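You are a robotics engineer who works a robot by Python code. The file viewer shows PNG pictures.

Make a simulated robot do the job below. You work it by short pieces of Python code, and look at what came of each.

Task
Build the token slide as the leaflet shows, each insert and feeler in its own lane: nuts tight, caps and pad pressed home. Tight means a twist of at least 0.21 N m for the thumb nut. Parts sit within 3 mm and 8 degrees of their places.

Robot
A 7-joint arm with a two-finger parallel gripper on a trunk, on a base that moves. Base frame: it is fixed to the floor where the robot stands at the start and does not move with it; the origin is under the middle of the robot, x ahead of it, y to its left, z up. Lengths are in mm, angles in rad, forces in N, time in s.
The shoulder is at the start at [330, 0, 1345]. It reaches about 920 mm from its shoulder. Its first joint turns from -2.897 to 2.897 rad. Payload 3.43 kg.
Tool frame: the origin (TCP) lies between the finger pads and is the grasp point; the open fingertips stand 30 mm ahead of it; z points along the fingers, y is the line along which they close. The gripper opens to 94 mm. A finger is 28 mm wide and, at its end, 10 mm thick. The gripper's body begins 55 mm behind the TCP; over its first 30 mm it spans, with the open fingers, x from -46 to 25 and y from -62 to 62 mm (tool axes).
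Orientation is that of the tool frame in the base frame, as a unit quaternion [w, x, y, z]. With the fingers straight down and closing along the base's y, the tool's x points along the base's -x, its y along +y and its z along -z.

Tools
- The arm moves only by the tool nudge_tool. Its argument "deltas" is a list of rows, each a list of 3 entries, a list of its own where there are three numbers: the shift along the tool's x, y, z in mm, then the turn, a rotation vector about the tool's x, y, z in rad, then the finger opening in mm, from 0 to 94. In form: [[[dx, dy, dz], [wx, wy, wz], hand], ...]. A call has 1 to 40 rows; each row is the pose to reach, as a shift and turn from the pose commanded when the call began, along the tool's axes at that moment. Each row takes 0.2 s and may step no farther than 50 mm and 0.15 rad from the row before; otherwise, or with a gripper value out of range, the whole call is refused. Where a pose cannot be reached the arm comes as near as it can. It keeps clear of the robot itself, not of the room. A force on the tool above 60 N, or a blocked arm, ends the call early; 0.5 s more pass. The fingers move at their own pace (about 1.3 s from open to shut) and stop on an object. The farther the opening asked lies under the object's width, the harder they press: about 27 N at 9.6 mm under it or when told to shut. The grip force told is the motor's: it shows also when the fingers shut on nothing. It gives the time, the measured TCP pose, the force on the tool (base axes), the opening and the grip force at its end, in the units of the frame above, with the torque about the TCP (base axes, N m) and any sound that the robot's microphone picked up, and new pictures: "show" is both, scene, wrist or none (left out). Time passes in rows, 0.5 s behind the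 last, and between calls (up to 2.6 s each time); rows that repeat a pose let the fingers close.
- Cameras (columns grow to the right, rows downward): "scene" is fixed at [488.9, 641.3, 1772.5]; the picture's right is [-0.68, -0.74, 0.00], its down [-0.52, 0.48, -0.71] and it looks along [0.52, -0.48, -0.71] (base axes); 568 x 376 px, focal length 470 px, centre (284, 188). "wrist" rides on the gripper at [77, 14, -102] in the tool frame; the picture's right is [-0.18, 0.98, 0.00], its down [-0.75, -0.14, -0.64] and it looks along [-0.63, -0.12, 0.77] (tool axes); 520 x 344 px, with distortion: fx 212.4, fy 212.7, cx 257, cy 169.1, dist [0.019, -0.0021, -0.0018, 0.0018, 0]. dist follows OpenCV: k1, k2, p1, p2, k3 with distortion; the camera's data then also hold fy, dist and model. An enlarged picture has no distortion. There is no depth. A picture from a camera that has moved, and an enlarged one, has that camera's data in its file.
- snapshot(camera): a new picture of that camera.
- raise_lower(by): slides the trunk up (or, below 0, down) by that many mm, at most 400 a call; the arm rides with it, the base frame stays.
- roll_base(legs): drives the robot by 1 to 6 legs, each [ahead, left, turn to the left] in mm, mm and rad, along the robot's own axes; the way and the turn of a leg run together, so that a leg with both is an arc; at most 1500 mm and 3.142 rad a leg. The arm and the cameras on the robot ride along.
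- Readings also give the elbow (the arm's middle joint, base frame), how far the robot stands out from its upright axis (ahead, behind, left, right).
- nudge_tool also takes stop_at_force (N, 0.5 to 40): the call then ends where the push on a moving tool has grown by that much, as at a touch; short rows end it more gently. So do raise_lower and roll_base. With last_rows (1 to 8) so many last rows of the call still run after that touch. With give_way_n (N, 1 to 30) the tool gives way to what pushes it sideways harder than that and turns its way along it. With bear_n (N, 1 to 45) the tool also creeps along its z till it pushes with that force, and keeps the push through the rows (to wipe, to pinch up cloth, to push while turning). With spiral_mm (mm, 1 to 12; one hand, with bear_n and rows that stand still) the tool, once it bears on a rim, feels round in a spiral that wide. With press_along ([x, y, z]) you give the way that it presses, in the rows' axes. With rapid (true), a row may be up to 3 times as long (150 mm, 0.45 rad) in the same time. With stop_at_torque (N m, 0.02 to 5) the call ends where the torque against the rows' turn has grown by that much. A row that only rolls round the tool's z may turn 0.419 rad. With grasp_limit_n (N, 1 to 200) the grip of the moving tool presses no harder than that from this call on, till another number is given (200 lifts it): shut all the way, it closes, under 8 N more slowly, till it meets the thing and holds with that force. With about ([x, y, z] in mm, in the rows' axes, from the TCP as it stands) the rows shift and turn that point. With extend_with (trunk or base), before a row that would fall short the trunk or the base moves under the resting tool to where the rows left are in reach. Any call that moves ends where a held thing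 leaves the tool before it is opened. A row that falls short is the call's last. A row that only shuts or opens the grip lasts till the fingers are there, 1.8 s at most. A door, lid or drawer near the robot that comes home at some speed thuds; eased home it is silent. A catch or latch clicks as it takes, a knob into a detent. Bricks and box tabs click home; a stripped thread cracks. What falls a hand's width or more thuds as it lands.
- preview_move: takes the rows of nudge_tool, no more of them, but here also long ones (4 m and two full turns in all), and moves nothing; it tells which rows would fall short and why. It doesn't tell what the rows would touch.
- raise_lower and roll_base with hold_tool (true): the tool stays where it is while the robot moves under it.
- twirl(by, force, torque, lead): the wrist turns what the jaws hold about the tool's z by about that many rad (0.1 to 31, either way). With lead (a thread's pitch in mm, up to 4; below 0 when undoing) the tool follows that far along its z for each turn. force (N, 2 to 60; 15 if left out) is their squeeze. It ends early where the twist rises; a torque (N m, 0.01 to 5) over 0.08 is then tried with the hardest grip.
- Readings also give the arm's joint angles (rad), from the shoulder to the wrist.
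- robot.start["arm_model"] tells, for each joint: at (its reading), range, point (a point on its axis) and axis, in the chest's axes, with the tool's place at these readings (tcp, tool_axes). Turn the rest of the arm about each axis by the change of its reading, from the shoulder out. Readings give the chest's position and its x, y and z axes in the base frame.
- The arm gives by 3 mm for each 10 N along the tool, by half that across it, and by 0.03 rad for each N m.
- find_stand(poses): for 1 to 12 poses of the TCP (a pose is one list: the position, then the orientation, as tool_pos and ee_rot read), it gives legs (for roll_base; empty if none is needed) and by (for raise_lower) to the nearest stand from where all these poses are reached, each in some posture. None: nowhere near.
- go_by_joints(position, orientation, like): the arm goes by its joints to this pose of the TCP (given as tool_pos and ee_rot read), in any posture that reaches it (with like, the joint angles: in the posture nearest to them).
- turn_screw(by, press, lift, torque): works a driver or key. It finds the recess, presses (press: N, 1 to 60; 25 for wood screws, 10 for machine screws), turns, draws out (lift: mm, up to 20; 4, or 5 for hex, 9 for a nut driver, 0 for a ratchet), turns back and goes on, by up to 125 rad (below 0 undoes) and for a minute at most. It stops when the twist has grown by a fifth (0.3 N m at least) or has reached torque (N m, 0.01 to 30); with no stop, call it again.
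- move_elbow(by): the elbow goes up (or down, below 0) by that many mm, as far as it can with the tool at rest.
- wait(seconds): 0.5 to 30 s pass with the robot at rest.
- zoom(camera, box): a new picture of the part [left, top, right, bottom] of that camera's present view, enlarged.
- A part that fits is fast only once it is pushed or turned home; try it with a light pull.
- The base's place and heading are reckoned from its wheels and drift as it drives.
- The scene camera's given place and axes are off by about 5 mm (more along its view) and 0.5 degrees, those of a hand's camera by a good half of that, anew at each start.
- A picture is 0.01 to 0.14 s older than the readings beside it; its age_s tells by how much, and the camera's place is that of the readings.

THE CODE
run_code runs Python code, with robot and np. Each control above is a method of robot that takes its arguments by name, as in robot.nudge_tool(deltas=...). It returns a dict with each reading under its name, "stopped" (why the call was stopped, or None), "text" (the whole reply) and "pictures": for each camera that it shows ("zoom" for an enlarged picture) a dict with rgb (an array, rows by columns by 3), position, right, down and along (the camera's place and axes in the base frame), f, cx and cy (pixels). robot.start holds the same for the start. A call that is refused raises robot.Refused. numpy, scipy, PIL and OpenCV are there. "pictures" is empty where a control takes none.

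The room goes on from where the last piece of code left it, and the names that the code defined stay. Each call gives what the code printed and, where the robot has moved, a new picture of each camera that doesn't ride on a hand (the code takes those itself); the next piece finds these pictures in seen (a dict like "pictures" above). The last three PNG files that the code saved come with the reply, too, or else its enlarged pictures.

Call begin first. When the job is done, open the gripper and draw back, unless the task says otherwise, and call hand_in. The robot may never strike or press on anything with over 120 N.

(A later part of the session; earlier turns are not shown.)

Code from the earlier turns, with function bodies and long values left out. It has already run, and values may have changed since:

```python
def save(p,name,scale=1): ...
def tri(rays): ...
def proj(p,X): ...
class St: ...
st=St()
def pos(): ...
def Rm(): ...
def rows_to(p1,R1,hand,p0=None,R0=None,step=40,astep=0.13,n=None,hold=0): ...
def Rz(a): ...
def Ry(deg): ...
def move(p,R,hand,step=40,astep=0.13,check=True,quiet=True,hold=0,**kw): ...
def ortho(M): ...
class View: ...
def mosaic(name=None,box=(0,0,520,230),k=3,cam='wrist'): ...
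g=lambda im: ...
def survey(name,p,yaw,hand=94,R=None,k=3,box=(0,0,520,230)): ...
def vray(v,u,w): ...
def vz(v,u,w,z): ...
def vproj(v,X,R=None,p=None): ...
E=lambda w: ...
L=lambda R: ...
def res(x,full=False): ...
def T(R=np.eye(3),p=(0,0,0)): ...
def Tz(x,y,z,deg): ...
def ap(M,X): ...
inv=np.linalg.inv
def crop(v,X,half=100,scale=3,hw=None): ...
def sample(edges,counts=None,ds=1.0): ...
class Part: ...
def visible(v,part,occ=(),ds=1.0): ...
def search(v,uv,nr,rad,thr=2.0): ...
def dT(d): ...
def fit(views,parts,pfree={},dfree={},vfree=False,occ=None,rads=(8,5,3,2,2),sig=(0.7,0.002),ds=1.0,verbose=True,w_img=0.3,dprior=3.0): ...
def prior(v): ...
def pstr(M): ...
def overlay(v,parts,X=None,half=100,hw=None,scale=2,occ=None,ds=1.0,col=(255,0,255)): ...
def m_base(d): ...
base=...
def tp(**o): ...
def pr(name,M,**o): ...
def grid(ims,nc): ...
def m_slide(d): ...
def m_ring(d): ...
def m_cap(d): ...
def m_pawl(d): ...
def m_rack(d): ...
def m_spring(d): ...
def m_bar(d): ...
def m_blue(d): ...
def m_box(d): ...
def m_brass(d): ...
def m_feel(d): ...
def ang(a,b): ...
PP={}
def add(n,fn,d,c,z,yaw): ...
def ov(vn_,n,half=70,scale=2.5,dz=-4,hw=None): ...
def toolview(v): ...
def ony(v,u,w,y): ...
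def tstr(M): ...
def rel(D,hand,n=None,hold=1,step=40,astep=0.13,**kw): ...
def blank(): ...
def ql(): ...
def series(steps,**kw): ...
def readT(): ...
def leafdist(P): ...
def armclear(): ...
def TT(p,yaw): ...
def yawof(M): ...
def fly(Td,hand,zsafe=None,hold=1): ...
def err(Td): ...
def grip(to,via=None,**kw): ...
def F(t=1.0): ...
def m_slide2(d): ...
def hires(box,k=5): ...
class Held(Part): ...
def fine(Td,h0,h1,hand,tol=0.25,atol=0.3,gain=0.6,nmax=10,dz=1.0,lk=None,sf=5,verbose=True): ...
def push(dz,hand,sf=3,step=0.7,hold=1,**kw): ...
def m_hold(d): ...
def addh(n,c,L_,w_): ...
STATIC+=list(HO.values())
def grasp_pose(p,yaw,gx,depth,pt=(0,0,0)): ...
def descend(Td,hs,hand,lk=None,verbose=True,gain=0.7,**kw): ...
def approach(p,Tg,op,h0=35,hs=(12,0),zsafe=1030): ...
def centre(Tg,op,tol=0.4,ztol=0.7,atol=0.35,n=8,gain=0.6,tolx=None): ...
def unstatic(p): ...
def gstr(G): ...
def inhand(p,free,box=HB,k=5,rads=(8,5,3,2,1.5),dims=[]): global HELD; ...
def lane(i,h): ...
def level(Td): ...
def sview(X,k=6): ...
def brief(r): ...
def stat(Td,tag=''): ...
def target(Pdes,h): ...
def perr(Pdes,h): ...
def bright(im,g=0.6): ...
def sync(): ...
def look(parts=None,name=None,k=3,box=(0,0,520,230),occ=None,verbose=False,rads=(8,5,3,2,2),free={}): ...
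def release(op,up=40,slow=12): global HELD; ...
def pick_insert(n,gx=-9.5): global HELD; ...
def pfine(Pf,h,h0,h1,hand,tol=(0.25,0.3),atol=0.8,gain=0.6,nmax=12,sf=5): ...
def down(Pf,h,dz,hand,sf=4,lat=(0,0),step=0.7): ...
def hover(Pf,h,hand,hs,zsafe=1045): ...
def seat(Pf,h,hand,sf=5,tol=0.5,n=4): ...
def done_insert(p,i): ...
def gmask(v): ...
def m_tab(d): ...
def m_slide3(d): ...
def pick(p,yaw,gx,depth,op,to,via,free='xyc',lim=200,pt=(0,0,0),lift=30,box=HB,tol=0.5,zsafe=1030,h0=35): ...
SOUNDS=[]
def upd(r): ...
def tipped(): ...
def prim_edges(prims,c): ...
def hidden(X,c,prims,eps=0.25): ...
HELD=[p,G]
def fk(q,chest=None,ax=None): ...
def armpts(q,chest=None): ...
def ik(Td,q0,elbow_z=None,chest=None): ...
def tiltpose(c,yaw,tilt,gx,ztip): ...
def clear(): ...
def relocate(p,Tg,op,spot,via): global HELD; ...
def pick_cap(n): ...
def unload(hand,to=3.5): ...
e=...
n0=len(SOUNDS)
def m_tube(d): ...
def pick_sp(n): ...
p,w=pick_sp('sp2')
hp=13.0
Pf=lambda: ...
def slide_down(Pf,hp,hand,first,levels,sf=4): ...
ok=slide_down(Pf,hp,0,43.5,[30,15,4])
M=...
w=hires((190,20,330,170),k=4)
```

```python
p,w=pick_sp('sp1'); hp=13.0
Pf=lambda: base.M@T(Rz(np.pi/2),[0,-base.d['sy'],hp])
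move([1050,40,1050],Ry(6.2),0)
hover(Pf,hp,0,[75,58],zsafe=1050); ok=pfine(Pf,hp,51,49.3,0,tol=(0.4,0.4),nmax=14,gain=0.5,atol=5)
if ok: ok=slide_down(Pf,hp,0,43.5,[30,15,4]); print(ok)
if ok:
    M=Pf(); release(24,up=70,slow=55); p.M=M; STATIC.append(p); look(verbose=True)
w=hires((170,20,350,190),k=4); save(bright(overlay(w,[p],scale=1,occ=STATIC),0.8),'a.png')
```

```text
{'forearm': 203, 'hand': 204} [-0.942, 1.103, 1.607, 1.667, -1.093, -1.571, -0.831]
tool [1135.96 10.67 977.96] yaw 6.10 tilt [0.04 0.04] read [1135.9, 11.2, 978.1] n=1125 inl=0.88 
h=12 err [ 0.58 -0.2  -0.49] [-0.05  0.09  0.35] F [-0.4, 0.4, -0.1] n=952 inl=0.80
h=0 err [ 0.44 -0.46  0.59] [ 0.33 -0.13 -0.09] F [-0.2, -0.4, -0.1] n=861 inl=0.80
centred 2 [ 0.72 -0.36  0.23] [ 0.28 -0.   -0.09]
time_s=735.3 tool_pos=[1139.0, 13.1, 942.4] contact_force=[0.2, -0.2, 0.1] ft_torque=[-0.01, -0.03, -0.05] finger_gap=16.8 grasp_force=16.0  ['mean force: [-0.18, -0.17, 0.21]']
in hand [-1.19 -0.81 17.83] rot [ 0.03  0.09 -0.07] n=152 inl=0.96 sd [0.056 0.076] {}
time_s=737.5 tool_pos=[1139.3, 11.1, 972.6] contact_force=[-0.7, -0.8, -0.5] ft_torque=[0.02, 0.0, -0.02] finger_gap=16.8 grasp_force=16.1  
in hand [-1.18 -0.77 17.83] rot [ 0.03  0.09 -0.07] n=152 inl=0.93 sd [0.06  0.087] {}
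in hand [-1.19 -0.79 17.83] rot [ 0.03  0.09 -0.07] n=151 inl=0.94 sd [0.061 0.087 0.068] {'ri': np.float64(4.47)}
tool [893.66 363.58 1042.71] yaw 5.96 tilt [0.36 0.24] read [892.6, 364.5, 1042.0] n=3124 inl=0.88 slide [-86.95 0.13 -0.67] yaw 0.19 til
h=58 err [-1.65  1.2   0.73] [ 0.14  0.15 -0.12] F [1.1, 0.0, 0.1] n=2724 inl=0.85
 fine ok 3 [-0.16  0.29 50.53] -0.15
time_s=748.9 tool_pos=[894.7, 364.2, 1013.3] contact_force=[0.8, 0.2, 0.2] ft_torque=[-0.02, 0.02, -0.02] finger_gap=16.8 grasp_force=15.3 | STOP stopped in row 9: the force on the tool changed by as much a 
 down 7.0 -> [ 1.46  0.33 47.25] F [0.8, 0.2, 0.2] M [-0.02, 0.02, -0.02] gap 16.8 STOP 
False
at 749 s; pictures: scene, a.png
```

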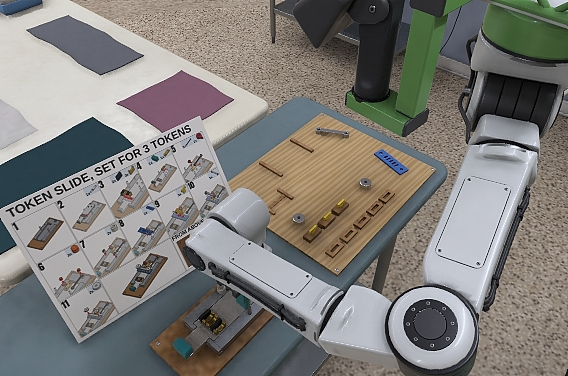

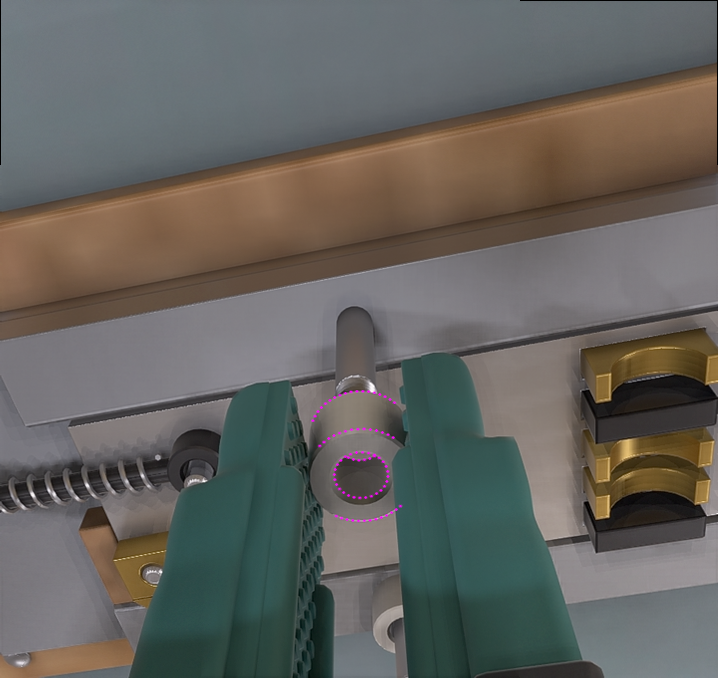

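```python
w=inhand(p,'xy',box=(215,90,302,155),k=6,rads=(4,3,2,1.5))
ok=pfine(Pf,hp,49,48.2,0,tol=(0.4,0.4),nmax=14,gain=0.6,atol=5)
if ok: ok=slide_down(Pf,hp,0,43.5,[30,15,4]); print(ok)
if ok:
    M=Pf(); release(24,up=70,slow=55); p.M=M; STATIC.append(p); look(verbose=True)
w=hires((170,20,350,190),k=4); save(bright(overlay(w,[p],scale=1,occ=STATIC),0.8),'a.png')
```

```text
in hand [-1.2  -0.81 17.83] rot [ 0.03  0.09 -0.07] n=151 inl=0.93 sd [0.061 0.08 ] {}
 fine ok 2 [ 0.01  0.06 48.86] -0.13
 down 5.4 -> [-0.22  0.4  43.22] F [0.03, -0.02, -0.11] M [0.01, 0.0, -0.01] gap 16.8  
 down 13.2 -> [-0.43 -0.11 29.63] F [0.29, 0.17, -0.07] M [0.0, 0.01, 0.0] gap 16.8  
 down 14.6 -> [ 0.12 -0.29 15.43] F [-0.02, 0.02, 0.15] M [0.0, 0.02, 0.0] gap 16.8  
 down 11.4 -> [0.55 0.32 4.03] F [-0.45, -0.13, -0.26] M [0.04, -0.01, 0.02] gap 16.8  
time_s=764.1 tool_pos=[893.9, 364.8, 965.7] contact_force=[-0.4, 0.0, -0.1] ft_torque=[-0.02, 0.01, 0.0] finger_gap=16.8 grasp_force=15.6 | STOP stopped in row 10: the force on the tool changed by as much  ['mean force: [0.17, -0.64, 4.97]']
 down 5.2 -> [ 0.21 -0.13  0.42] F [0.17, -0.64, 4.97] M [-0.02, 0.01, 0.0] gap 16.8 STOP 
True
time_s=765.3 tool_pos=[893.8, 364.6, 965.6] contact_force=[0.4, 0.1, -1.2] ft_torque=[-0.02, 0.02, -0.01] finger_gap=23.8 grasp_force=0.1  ['mean force: [-0.26, 0.08, 0.12]']
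tool [893.51 362.35 1034.79] yaw 5.96 tilt [ 0.19 -0.16] read [893.5, 362.4, 1034.1] n=3102 inl=0.86 slide [-86.97 0.15 -0.67] yaw 0.19 til
at 772 s; pictures: scene, a.png
```

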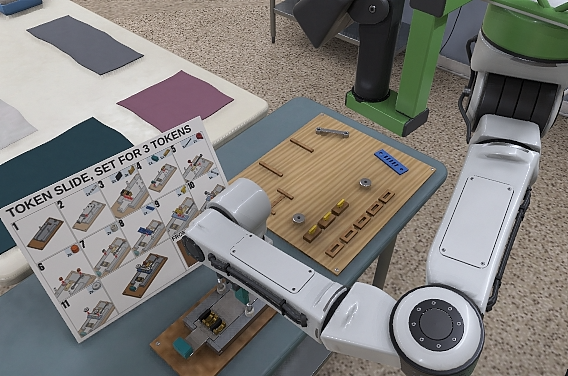

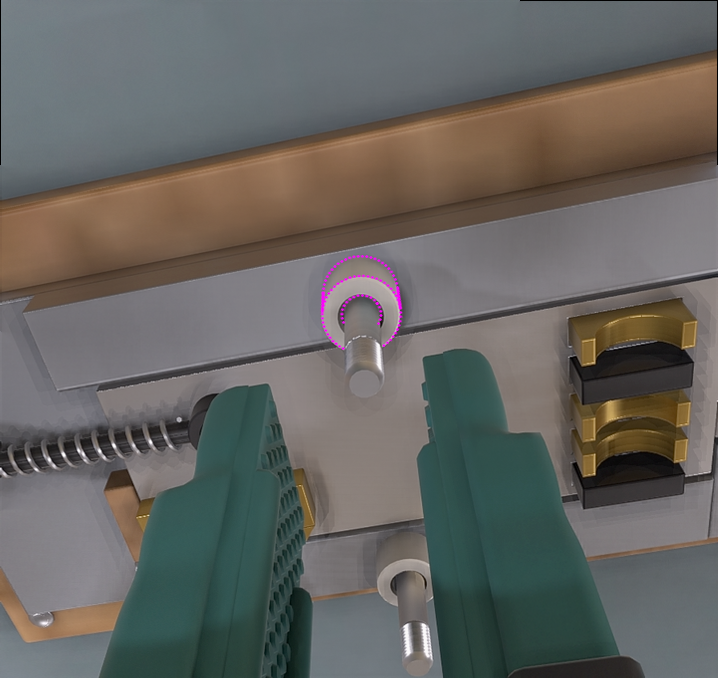

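```python
p=PP['blue']; p.d['h']=5.0
def m_blue2(d): return [('boxt',-d.L,d.L,-d.w,d.w,-d.h,0)]+m_blue(d)[1:]
p.fn=m_blue2; BB=(190,40,330,205)
move([950,100,1050],Ry(0),40)
w=pick(p,yawof(p.M),0,4.0,40,15,35,lim=22,box=BB,zsafe=1030)
w=inhand(p,'xyc',box=BB,rads=(4,3,2,1.5),dims=['ri','p','sw','sl','w','L']); save(bright(overlay(w,[p],scale=1.1),0.8),'a.png')
hp=5.0; Pf=lambda: base.M@T(Rz(np.pi/2),[0,0,13+hp])
move([990,-100,1050],Ry(0),15); move([950,120,1050],Ry(6.2),15)
hover(Pf,hp,15,[60,45],zsafe=1050); ok=pfine(Pf,hp,38,36.3,15,tol=(0.4,0.35),nmax=14,gain=0.5,atol=0.35)
w=hires(BB,k=5); save(bright(overlay(w,[p,base],scale=1.1,occ=STATIC+[p]),0.8),'b.png')
```

```text
{'forearm': 254, 'hand': 454} [-0.456, 1.005, 1.662, 1.908, -0.986, -1.67, -1.292]
tool [993.24 -220.54 975.34] yaw -8.48 tilt [-0.29  0.12] read [993.8, -220.9, 974.5] n=615 inl=0.87 
h=12 err [-0.23 -0.15 -1.53] [ 0.27  0.03 -0.21] F [-0.2, -0.3, 0.6] n=596 inl=0.85
h=0 err [-0.48 -0.5   1.29] [0.24 0.15 0.29] F [0.1, -0.2, -0.2] n=581 inl=0.84
centred 6 [-0.19 -0.15  0.59] [0.11 0.06 0.02]
time_s=785.2 tool_pos=[995.7, -220.9, 939.3] contact_force=[-0.3, -0.4, -0.4] ft_torque=[0.0, 0.01, -0.01] finger_gap=30.9 grasp_force=20.6  ['mean force: [0.01, 0.19, 0.18]']
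in hand [-0.01 -0.83 22.23] rot [ 0.   -0.07  0.  ] n=788 inl=0.98 sd [0.029 0.032 0.001] {}
time_s=787.4 tool_pos=[995.3, -219.9, 970.5] contact_force=[-0.1, 0.1, -0.3] ft_torque=[-0.01, 0.0, -0.03] finger_gap=30.9 grasp_force=20.0  
in hand [-0.09 -0.84 22.23] rot [ 0.   -0.07  0.04] n=788 inl=0.97 sd [0.027 0.034 0.001] {}
in hand [ 0.01 -0.82 22.23] rot [ 0.   -0.07  0.02] n=791 inl=0.99 sd [0.022 0.032 0.001 0.039 0.053 0.027 0.041 0.058 0.038] {'ri': np.float64(4.75), 'p': np.float64(39.91), 'sw': np.float64(2.96), 'sl': np.float64(6.59), 'w': np.float64(15.91), 'L': np.float64(50.74)}
tool [936.05 368.13 1036.02] yaw 6.20 tilt [-0.15  0.15] read [934.8, 368.5, 1036.2] n=2862 inl=0.87 slide [-86.97 0.12 -0.67] yaw 0.22 til
h=45 err [0.21 0.13 1.08] [0.18 0.31 0.03] F [-0.7, -0.2, 0.6] n=2550 inl=0.85
 fine ok 4 [-0.16  0.08 36.2 ] 0.0
at 797 s; pictures: scene, a.png, b.png
```

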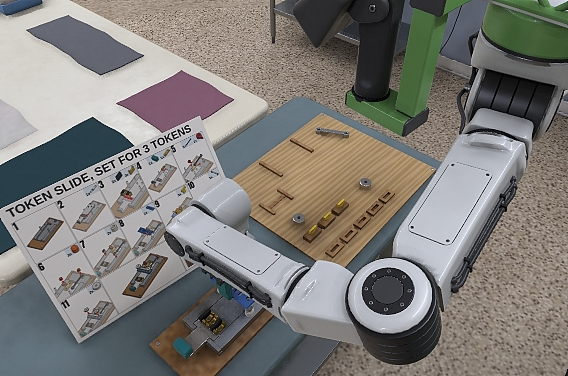

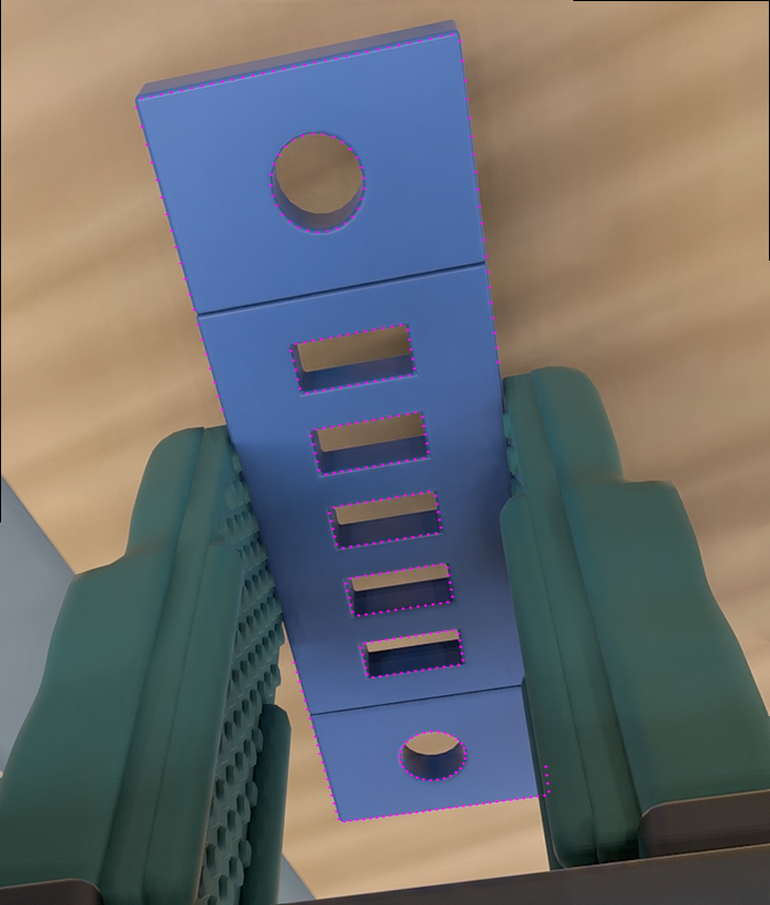

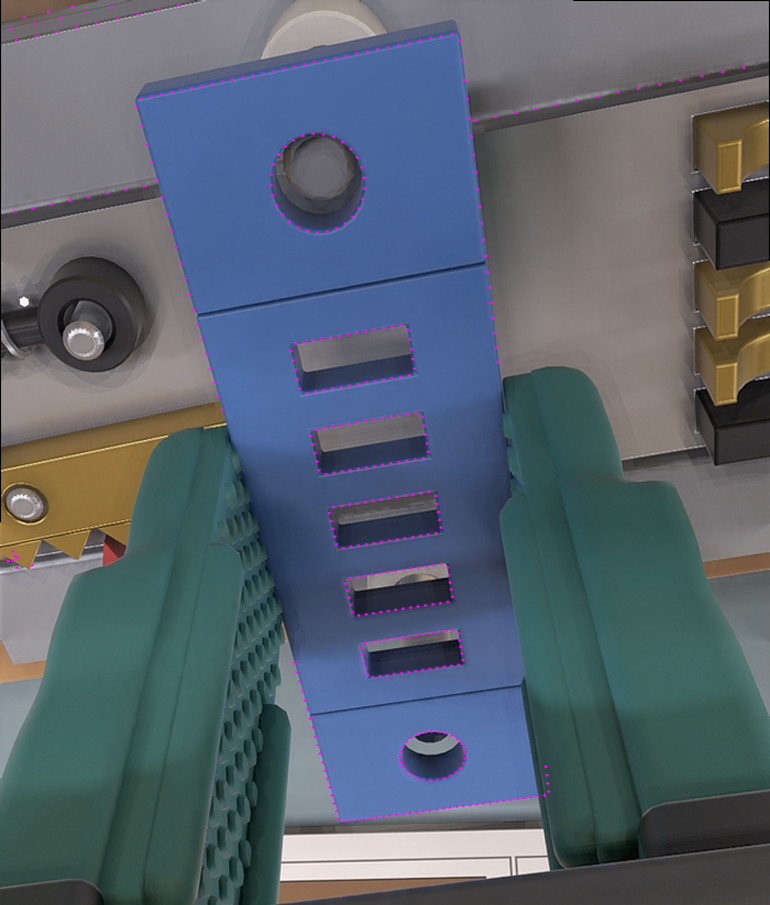

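```python
ok=slide_down(Pf,hp,15,31,[20,10,3],sf=3.5); print(ok)
if ok:
    M=Pf(); release(39,up=60,slow=20); p.M=M; look(occ=STATIC+[p],verbose=True)
    fit([st.v],[p],{'blue':'xyzc'},occ=STATIC+[p]); print(pstr(inv(base.M)@p.M)); STATIC.append(p)
w=hires((170,20,350,190),k=4); save(bright(overlay(w,[p],scale=1,occ=STATIC+[p]),0.8),'a.png')
```

```text
down 5.2 -> [-0.31 -0.44 31.62] F [-0.13, -0.19, -0.64] M [-0.03, -0.01, -0.01] gap 30.9  
 down 11.6 -> [ 0.63  0.48 19.29] F [-0.18, 0.3, -0.17] M [-0.03, -0.02, -0.01] gap 30.9  
 down 9.3 -> [ 0.43 -0.02 10.46] F [-0.07, 0.11, -0.22] M [0.01, -0.03, -0.04] gap 30.9  
 down 7.5 -> [ 0.32 -0.63  3.08] F [-0.48, 0.22, -0.45] M [0.01, -0.01, -0.04] gap 30.9  
time_s=808.0 tool_pos=[934.7, 367.0, 976.6] contact_force=[-0.6, 0.2, -0.9] ft_torque=[0.03, 0.01, -0.02] finger_gap=30.9 grasp_force=20.4 | STOP stopped in row 7: the force on the tool changed by as much a 
 down 4.3 -> [ 0.09 -0.62  1.77] F [-0.6, 0.2, -0.9] M [0.03, 0.01, -0.02] gap 30.9 STOP 
time_s=809.2 tool_pos=[934.6, 367.0, 976.6] contact_force=[0.6, 0.1, -0.6] ft_torque=[0.01, 0.01, -0.01] finger_gap=30.9 grasp_force=19.7 | STOP stopped in row 4: the force on the tool changed by as much a 
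 down 3.0 -> [ 0.01 -0.62  1.79] F [0.6, 0.1, -0.6] M [0.01, 0.01, -0.01] gap 30.9 STOP 
time_s=810.6 tool_pos=[933.1, 368.5, 976.5] contact_force=[0.4, -0.4, -1.0] ft_torque=[-0.03, 0.01, 0.0] finger_gap=30.9 grasp_force=20.1 | STOP stopped in row 4: the force on the tool changed by as much a 
 down 3.0 -> [-0.46 -0.21  1.77] F [0.4, -0.4, -1.0] M [-0.03, 0.01, 0.0] gap 30.9 STOP 
False
at 811 s; pictures: scene, a.png
```

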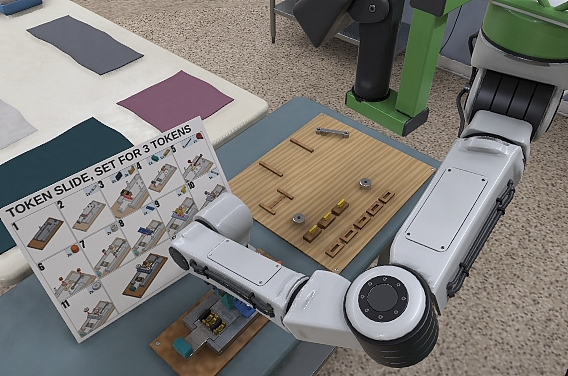

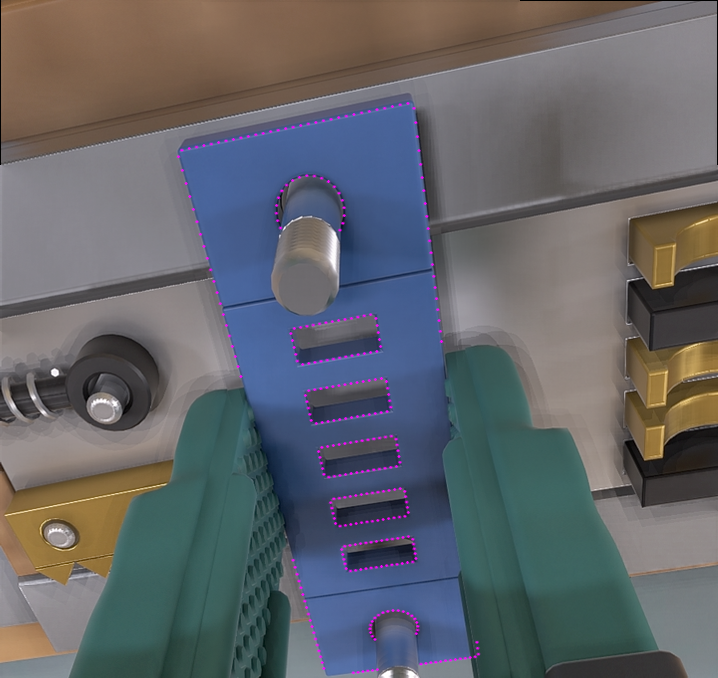

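```python
M=p.M.copy(); release(39,up=60,slow=20); p.M=M; va=look(occ=STATIC+[p],verbose=True)
fly(TT([930,395,1035],-60),60,zsafe=1035); vb=look(occ=STATIC+[p],verbose=True)
fly(TT([925,335,1035],70),60,zsafe=1035); vc=look(occ=STATIC+[p],verbose=True)
p.fn=m_blue
fit([va,vb,vc],[p],{'blue':'xyzabc'},{'blue':['h']},occ=STATIC+[p]); print(pstr(inv(base.M)@p.M))
s1,s2=PP['sp1'],PP['sp2']
save(grid([bright(overlay(v,[p],X=p.M[:3,3],half=190,hw=250,scale=1.5,occ=STATIC+[p],ds=2),0.8) for v in(vb,vc)],2),'a.png')
fly(TT([970,120,1040],6),40,zsafe=1040)
s=sview(p.M[:3,3]); save(bright(s.img,0.8),'b.png',2)
```

```text
time_s=811.5 tool_pos=[933.0, 368.4, 976.7] contact_force=[0.0, 0.1, -0.3] ft_torque=[0.02, 0.02, -0.03] finger_gap=39.0 grasp_force=0.0  ['mean force: [-0.06, 0.16, -0.09]']
tool [934.01 366.98 1036.60] yaw 6.18 tilt [0.13 0.12] read [934.0, 367.1, 1037.1] n=2927 inl=0.87 slide [-86.97 0.14 -0.67] yaw 0.21 til
tool [930.55 394.58 1034.45] yaw -59.91 tilt [-0.   0.4] read [929.9, 396.4, 1033.9] n=1705 inl=0.79 slide [-86.89 -0.03 -0.67] yaw 0.17 ti
tool [925.09 334.19 1034.72] yaw 70.09 tilt [ 0.08 -0.01] read [925.7, 334.6, 1033.8] n=1516 inl=0.81 slide [-87.03 0.15 -0.67] yaw 0.14 til
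fit: n=1328 inl=0.97 rms=0.37
   blue [933.92 366.96 955.07] yaw 6.17 tilt [0.05 0.22] {'h': 5.37}
[0.21 -0.52 19.70] yaw 90.00 tilt [-0.21  0.07]
at 826 s; pictures: scene, a.png, b.png
```

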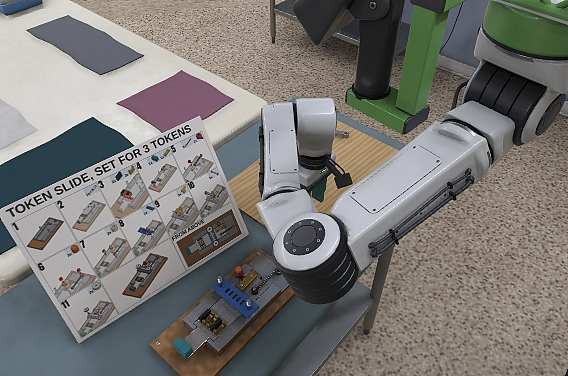

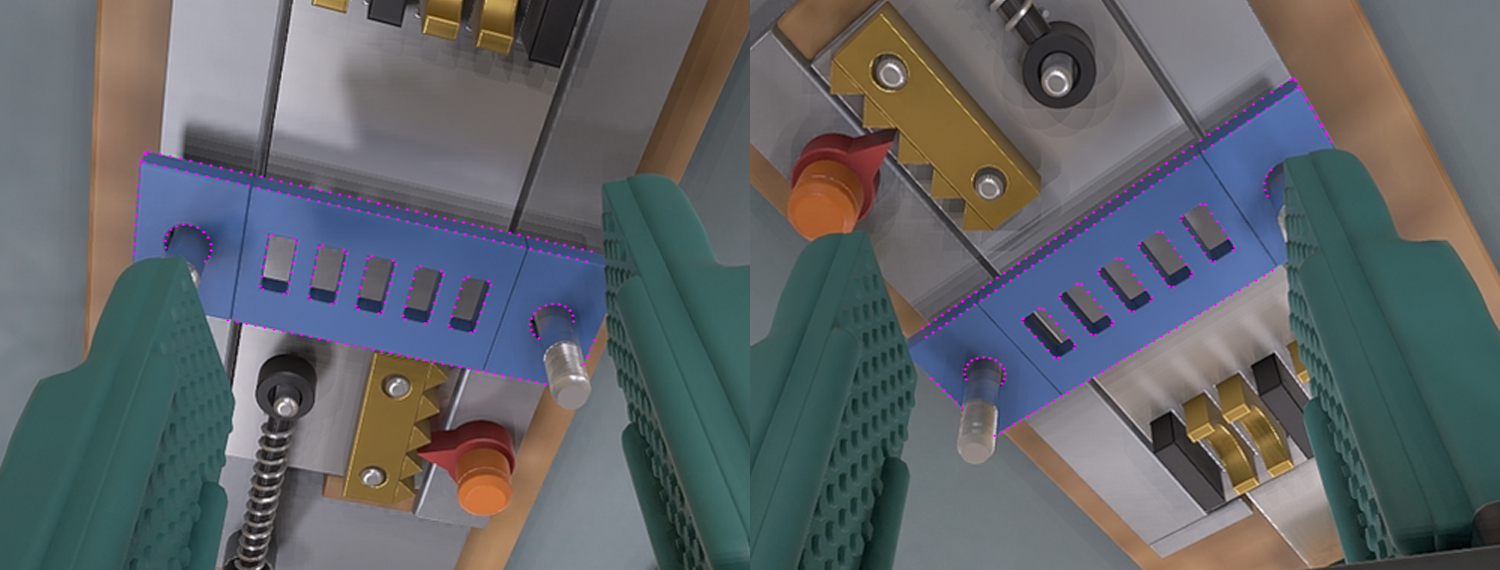

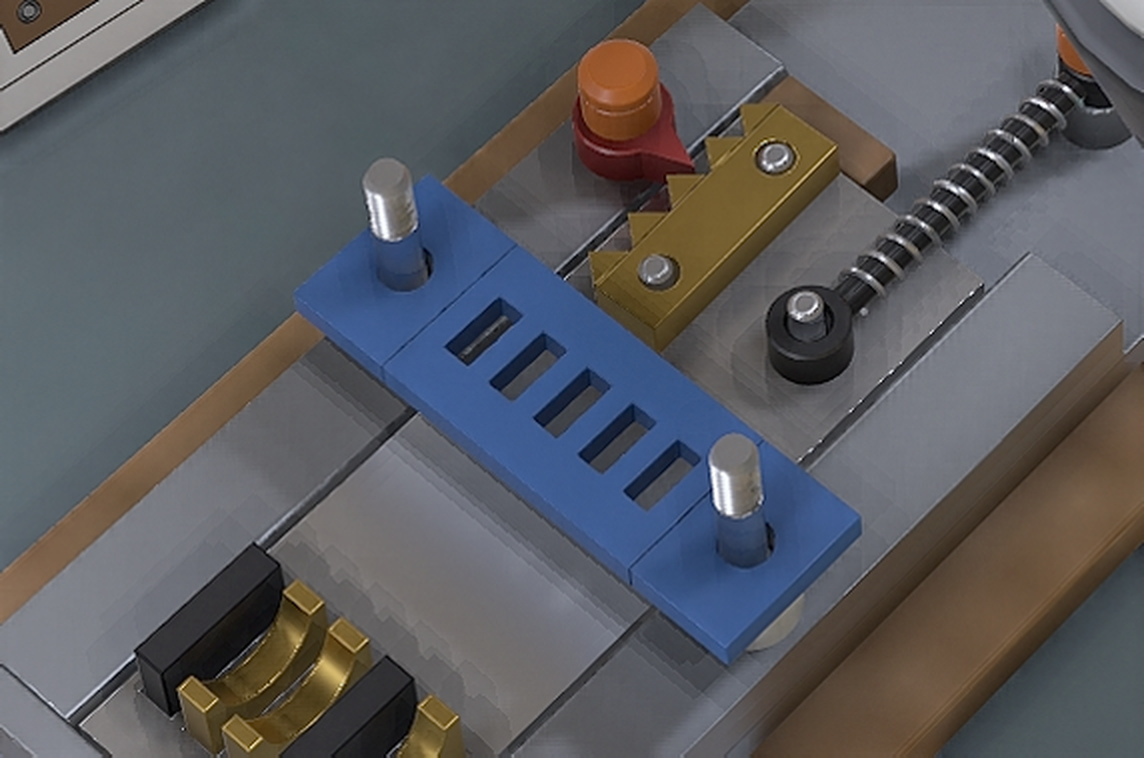

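```python
bl=PP['blue']; bl.fn=m_blue2; bl.M=base.M@T(Rz(np.pi/2),[0.21,-0.52,19.75]); bl.d['h']=5.7; STATIC.append(bl)
def pick_feel(n,gx):
    p=PP[n]; p.M[2,3]=938.15; p.d.update(L=11.93,w=2.43,t=8.5,sl=6.3,h=15.5)
    Tg=grasp_pose(p,6.2,gx,6.0); approach(p,Tg,32,zsafe=1030); centre(Tg,32,tol=0.45,tolx=0.8)
    grip(10,via=27,grasp_limit_n=18); unstatic(p); v=look(occ=STATIC+[p]); w=inhand(p,'xyc')
    r=push(-16,10,sf=8,step=2); r=rel(T(p=[0,0,-20]),10); brief(r); look(); return p
p=pick_feel('f1',-5)
w=hires((215,90,302,160),k=6); save(bright(overlay(w,[p],scale=1.8),0.8),'a.png')
s=sview(p.M[:3,3]); save(bright(s.img,0.8),'b.png',1.2)
```

```text
{'forearm': 270, 'hand': 198} [-1.562, 1.229, 1.913, 2.192, -1.084, -1.492, -0.813]
tool [955.18 116.32 994.45] yaw 6.62 tilt [-0.28  0.09] read [955.5, 115.8, 993.8] n=3012 inl=0.83 
h=12 err [-1.15  0.49 -1.41] [-0.16 -0.26 -0.06] F [0.0, 0.3, 0.1] n=2411 inl=0.82
h=0 err [ 0.45 -0.02 -0.42] [ 0.23  0.22 -0.06] F [-1.6, -0.2, 0.4] n=2164 inl=0.75
centred 0 [ 0.45 -0.02 -0.42] [ 0.23  0.22 -0.06]
time_s=831.9 tool_pos=[956.8, 116.6, 958.1] contact_force=[-0.5, 0.5, 1.5] ft_torque=[-0.01, 0.02, 0.02] finger_gap=23.4 grasp_force=15.6  ['mean force: [-0.08, 0.34, 0.42]']
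in hand [-4.66 -0.43 20.8 ] rot [-0.25 -0.63 90.52] n=274 inl=0.87 sd [0.079 0.044 0.009] {}
time_s=834.8 tool_pos=[957.2, 115.8, 996.1] contact_force=[0.8, -1.0, -0.5] ft_torque=[-0.01, 0.03, 0.0] finger_gap=23.4 grasp_force=15.5
at 835 s; pictures: scene, a.png, b.png
```

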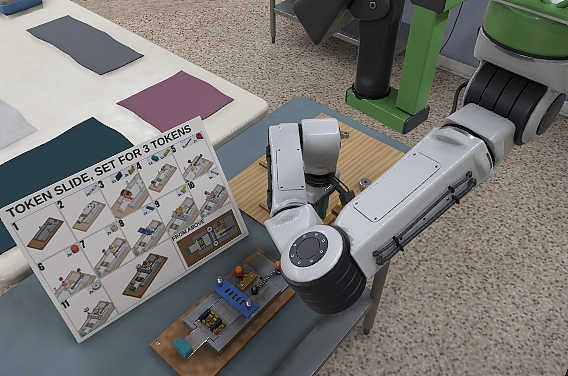

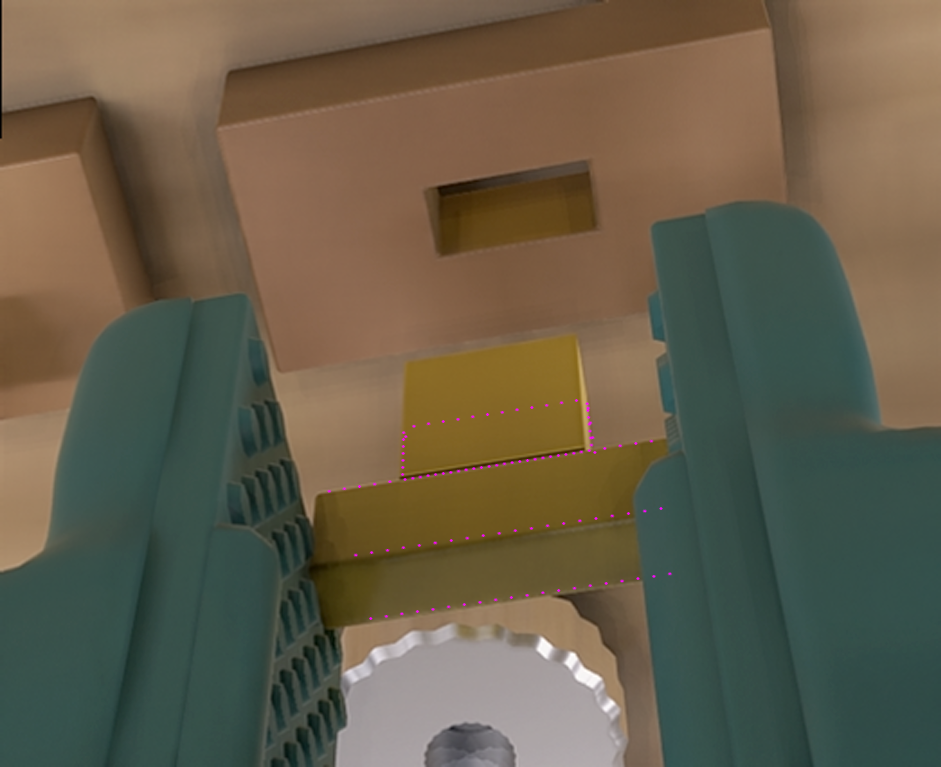

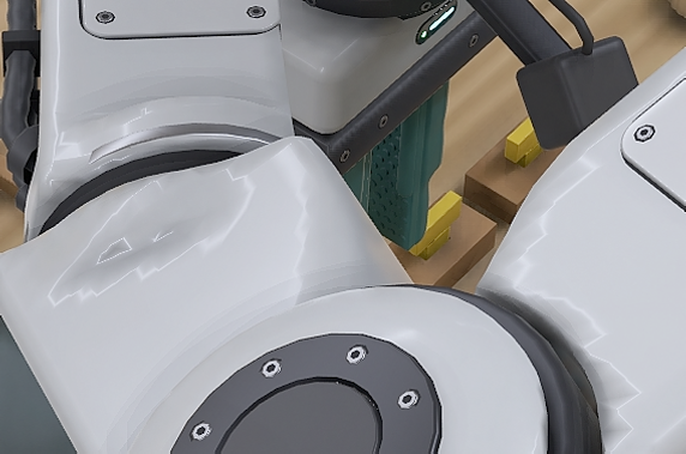

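```python
def feel_fit(p,h=None):
    global HELD
    p.fn=lambda d:[('obox',-d.L,d.L,-d.w,d.w,-d.t,0),('line',(-d.L,-d.w,-d.t),(d.L,-d.w,-d.t)),('line',(-d.L,d.w,0),(d.L,d.w,0)),('line',(-d.L,-d.w,0),(d.L,-d.w,0))]+[('obox',-d.sl,d.sl,-d.w,d.w,-d.h,-d.t),('line',(-d.sl,-d.w,-d.h),(d.sl,-d.w,-d.h)),('line',(d.sl,-d.w,-d.h),(d.sl,-d.w,-d.t)),('line',(-d.sl,d.w,-d.h),(-d.sl,d.w,-d.t)),('line',(-d.sl,-d.w,-d.h),(-d.sl,-d.w,-d.t))]
    p.d['h']=h or 26.0
    return inhand(p,'xyc',box=(215,90,302,160),k=6,rads=(6,4,3,2,1.5),dims=['sl']+([] if h else['h']))
w=feel_fit(p); save(bright(overlay(w,[p],scale=1.5,ds=0.6),0.8),'a.png')
```

```text
in hand [-4.93 -0.72 20.8 ] rot [-0.25 -0.63 91.07] n=301 inl=0.84 sd [0.056 0.057 0.01  0.052 0.231] {'sl': np.float64(6.16), 'h': np.float64(25.54)}
at 835 s; pictures: a.png
```

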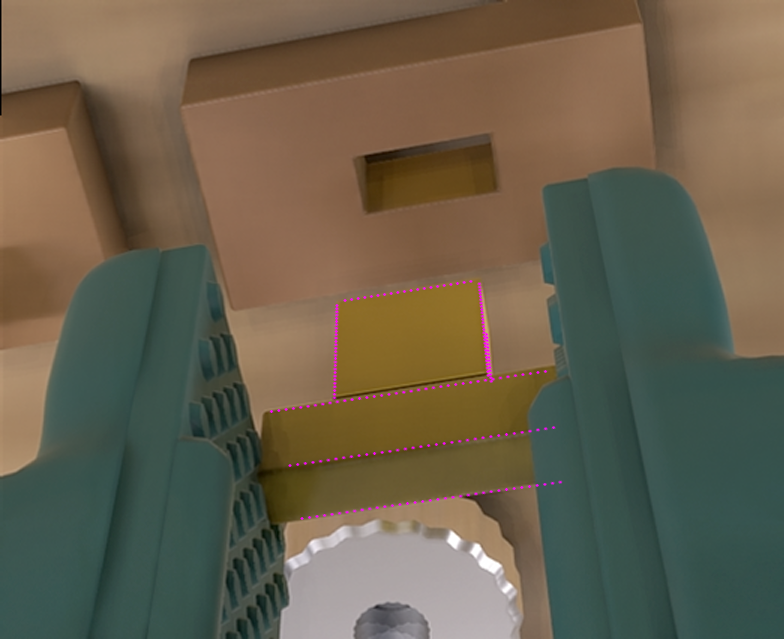

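```python
_look=look; FREE={'blue':'xyc'}
def look(**kw):
    if pos()[1]>230: kw.setdefault('free',FREE)
    return _look(**kw)
hp=27.5
def flane(i): return bl.M@T(Rz(-np.pi/2),[(3-i)*10.5,0,8.5])
Pf=lambda: flane(2)
hover(Pf,hp,10,[50,30],zsafe=1060); ok=pfine(Pf,hp,22,20.2,10,tol=(0.35,0.4),nmax=14,gain=0.5,atol=1.0)
if ok: e=perr(Pf(),hp); e,r=down(Pf,hp,e[2]-15,10,sf=3,lat=-0.5*e[:2])
w=hires((200,70,320,170),k=5); save(bright(overlay(w,[p,bl],scale=1.4,occ=STATIC+[p]),0.8),'a.png')
```

```text
tool [940.06 367.36 1035.68] yaw 7.15 tilt [ 0.15 -0.04] read [939.8, 367.4, 1035.3] n=3072 inl=0.88 slide [-86.97 0.12 -0.67] yaw 0.20 til
h=30 err [-0.21 -0.67  0.28] [ 0.06 -0.43 -0.12] F [0.3, 0.6, 0.5] n=2700 inl=0.87
 fine ok 6 [ 0.03  0.3  19.89] 0.29
 down 4.9 -> [-0.05  0.13 15.76] F [1.0, -0.01, 0.14] M [-0.02, -0.03, 0.01] gap 23.4
at 847 s; pictures: scene, a.png
```

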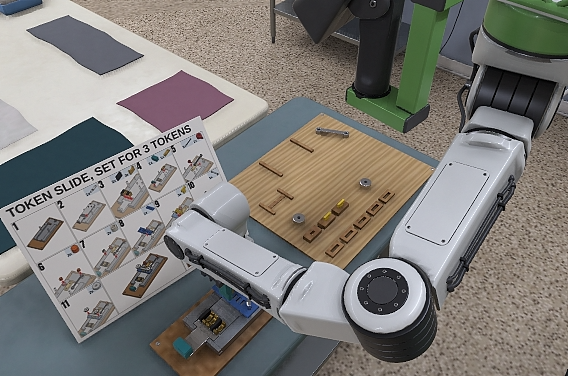

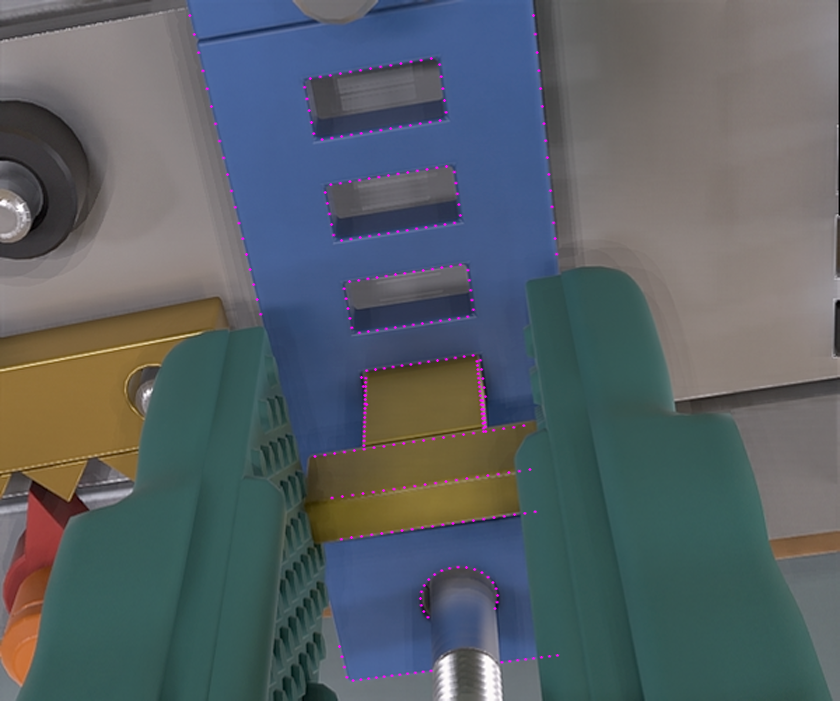

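```python
def finish_feel(p,i):
    e=perr(Pf(),hp); e,r=down(Pf,hp,e[2]-5,10,sf=4,lat=-0.4*e[:2],step=1.0)
    assert e[2]<7
    assert seat(Pf,hp,10,sf=4,tol=1.0,n=3)
    M=p.M.copy(); release(30,up=55,slow=16); p.fn=m_feel; p.d['h']=8.6; p.M=flane(i); look(occ=STATIC+[p])
    w=hires((190,30,330,160),k=5); fit([w],[p],{p.name:'xyc'},occ=STATIC+[p],rads=(6,4,2),ds=0.5,verbose=False); print('placed',pstr(inv(base.M)@p.M)); STATIC.append(p); return w
w=finish_feel(p,2); save(bright(overlay(w,[p],scale=1,occ=STATIC),0.8),'a.png')
p=pick_feel('f2',-10); w=feel_fit(p,25.5); Pf=lambda: flane(3)
hover(Pf,hp,10,[50,30],zsafe=1060); ok=pfine(Pf,hp,22,20.2,10,tol=(0.35,0.4),nmax=14,gain=0.5,atol=1.0)
if ok: e=perr(Pf(),hp); e,r=down(Pf,hp,e[2]-15,10,sf=3,lat=-0.5*e[:2])
w=hires((200,70,320,170),k=5); save(bright(overlay(w,[p,bl],scale=1.2,occ=STATIC+[p]),0.8),'b.png')
```

```text
down 10.8 -> [0.34 0.15 4.79] F [-0.06, -0.57, -0.1] M [0.03, 0.01, 0.02] gap 23.4  
time_s=851.9 tool_pos=[939.8, 368.1, 984.1] contact_force=[0.3, 0.5, -0.3] ft_torque=[0.0, -0.04, 0.04] finger_gap=23.4 grasp_force=15.9 | STOP stopped in row 10: the force on the tool changed by as much  
 down 6.0 -> [0.36 0.15 0.61] F [0.3, 0.5, -0.3] M [0.0, -0.04, 0.04] gap 23.4 STOP 
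time_s=853.0 tool_pos=[939.8, 368.1, 984.3] contact_force=[1.0, -1.1, 0.5] ft_torque=[-0.04, 0.02, 0.0] finger_gap=30.1 grasp_force=0.0  ['mean force: [0.15, 0.13, -0.01]']
placed [0.29 10.08 28.25] yaw 1.10 tilt [0. 0.]
{'forearm': 292, 'hand': 228} [-1.429, 1.155, 1.901, 2.229, -1.037, -1.573, -0.969]
tool [957.65 60.94 994.09] yaw 6.15 tilt [-0.01  0.12] read [957.6, 62.5, 995.2] n=2127 inl=0.88 
h=12 err [1.48 0.99 0.51] [-0.15 -0.04 -0.1 ] F [-0.5, 0.0, 0.4] n=1782 inl=0.87
h=0 err [ 1.22  0.69 -0.34] [-0.21 -0.08 -0.05] F [-0.1, 0.7, 0.8] n=1661 inl=0.85
centred 1 [ 0.39 -0.08  0.01] [-0.19 -0.08 -0.06]
time_s=863.1 tool_pos=[957.4, 62.3, 960.2] contact_force=[0.2, 1.3, 2.5] ft_torque=[-0.02, -0.04, 0.04] finger_gap=23.3 grasp_force=15.6  ['mean force: [-0.15, 0.1, 0.94]']
in hand [-9.97 -0.59 20.98] rot [ 0.18  0.14 90.37] n=275 inl=0.94 sd [0.077 0.045 0.009] {}
time_s=866.1 tool_pos=[958.8, 62.1, 993.8] contact_force=[0.5, -0.5, 0.7] ft_torque=[-0.02, -0.05, -0.01] finger_gap=23.3 grasp_force=15.8  
in hand [-10.13  -0.72  20.98] rot [ 0.18  0.14 90.59] n=306 inl=0.90 sd [0.056 0.05  0.009 0.053] {'sl': np.float64(6.16)}
tool [924.81 364.33 1035.80] yaw 7.56 tilt [-0.22 -0.18] read [924.2, 364.2, 1035.2] n=3108 inl=0.87 slide [-86.97 0.10 -0.67] yaw 0.22 til
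h=30 err [-0.78 -0.14 -0.57] [ 0.2  -0.12 -0.21] F [-0.5, -0.1, -0.7] n=2733 inl=0.87
 fine ok 5 [ 0.07  0.16 20.05] -0.21
 down 5.1 -> [ 0.21  0.2  16.13] F [-0.34, -0.08, -0.69] M [0.0, 0.03, -0.01] gap 23.3
at 877 s; pictures: scene, a.png, b.png
```

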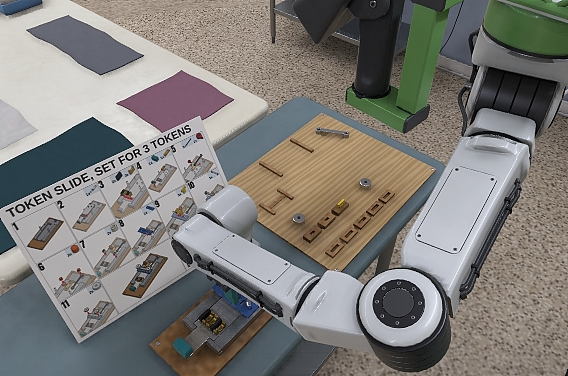

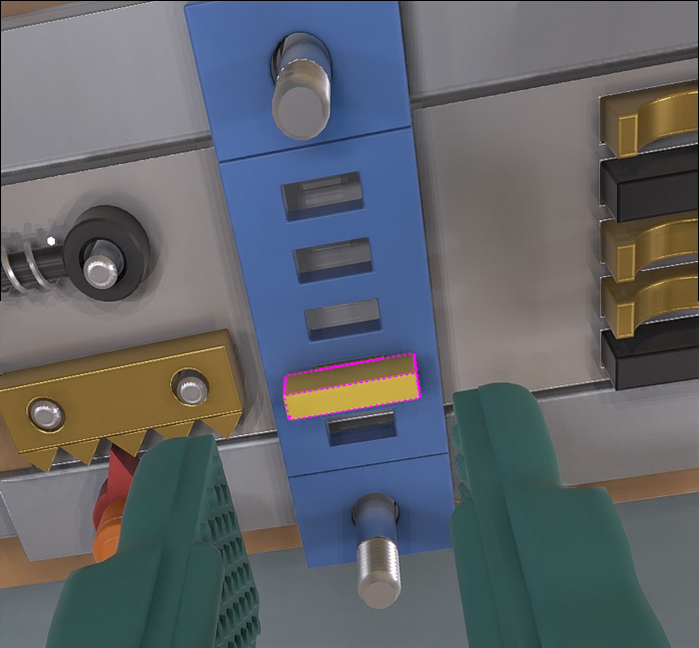

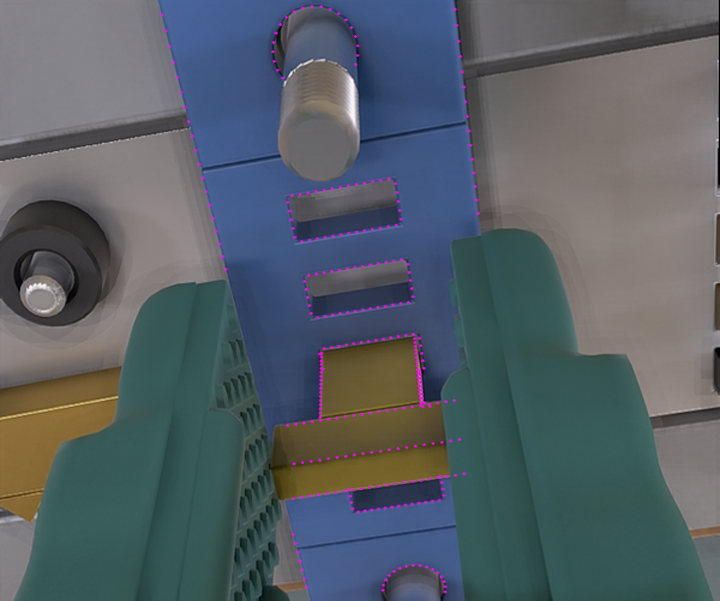

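```python
w=finish_feel(p,3); save(bright(overlay(w,[p],scale=1,occ=STATIC),0.8),'a.png')
p=pick_feel('f3',-4); w=feel_fit(p,25.5); Pf=lambda: flane(5)
hover(Pf,hp,10,[50,30],zsafe=1060); ok=pfine(Pf,hp,22,20.2,10,tol=(0.35,0.4),nmax=14,gain=0.5,atol=1.0)
if ok: e=perr(Pf(),hp); e,r=down(Pf,hp,e[2]-15,10,sf=3,lat=-0.5*e[:2])
w=hires((200,70,320,170),k=5); save(bright(overlay(w,[p,bl],scale=1.2,occ=STATIC+[p]),0.8),'b.png')
```

```text
down 11.1 -> [ 0.19 -0.23  4.21] F [0.1, 0.44, -0.1] M [0.0, -0.02, -0.01] gap 23.3  
time_s=882.3 tool_pos=[925.1, 366.8, 985.3] contact_force=[0.0, -0.6, 1.2] ft_torque=[-0.01, -0.01, -0.02] finger_gap=23.3 grasp_force=16.4 | STOP stopped in row 9: the force on the tool changed by as much a 
 down 5.4 -> [ 0.25 -0.28  0.88] F [0.0, -0.6, 1.2] M [-0.01, -0.01, -0.02] gap 23.3 STOP 
time_s=883.2 tool_pos=[925.0, 366.7, 985.5] contact_force=[-0.4, -0.1, 0.0] ft_torque=[0.0, 0.0, -0.02] finger_gap=30.2 grasp_force=0.1  ['mean force: [0.27, -0.03, 0.08]']
placed [0.74 0.73 28.25] yaw 0.70 tilt [0. 0.]
{'forearm': 304, 'hand': 260} [-1.271, 1.068, 1.852, 2.218, -0.995, -1.655, -1.094]
tool [969.65 7.98 994.06] yaw 6.20 tilt [-0.1   0.16] read [970.6, 8.1, 992.7] n=1809 inl=0.90 
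h=12 err [-0.21  0.66 -0.83] [-0.18 -0.12  0.03] F [-0.2, -0.1, -1.1] n=1704 inl=0.86
h=0 err [ 1.37  0.71 -0.91] [-0.21 -0.15  0.04] F [0.4, -0.5, -0.1] n=1616 inl=0.84
centred 2 [-0.37  0.02 -0.14] [0.12 0.24 0.07]
time_s=894.3 tool_pos=[969.3, 9.0, 959.1] contact_force=[0.9, 0.2, 2.6] ft_torque=[0.0, 0.02, 0.0] finger_gap=23.1 grasp_force=15.3  ['mean force: [-0.15, 0.13, 0.75]']
in hand [-3.63 -0.63 21.01] rot [-0.09  0.18 89.66] n=271 inl=0.69 sd [0.085 0.051 0.012] {}
time_s=896.9 tool_pos=[966.8, 7.8, 994.5] contact_force=[-0.1, 0.1, -0.5] ft_torque=[-0.01, 0.0, 0.0] finger_gap=23.0 grasp_force=15.6  
in hand [-4.1  -0.79 21.01] rot [-0.09  0.18 90.3 ] n=299 inl=0.96 sd [0.05  0.051 0.009 0.048] {'sl': np.float64(6.17)}
tool [910.32 363.86 1035.03] yaw 6.46 tilt [ 0.03 -0.3 ] read [910.6, 363.9, 1034.6] n=2940 inl=0.89 slide [-86.97 0.11 -0.67] yaw 0.19 til
h=30 err [0.25 0.15 0.04] [-0.08 -0.25 -0.07] F [0.0, 0.3, -0.1] n=2706 inl=0.85
 fine ok 9 [-0.1   0.18 20.23] -0.08
 down 5.2 -> [ 0.36  0.08 14.84] F [0.24, -0.1, -0.16] M [0.02, -0.02, 0.01] gap 23.0
at 912 s; pictures: scene, a.png, b.png
```

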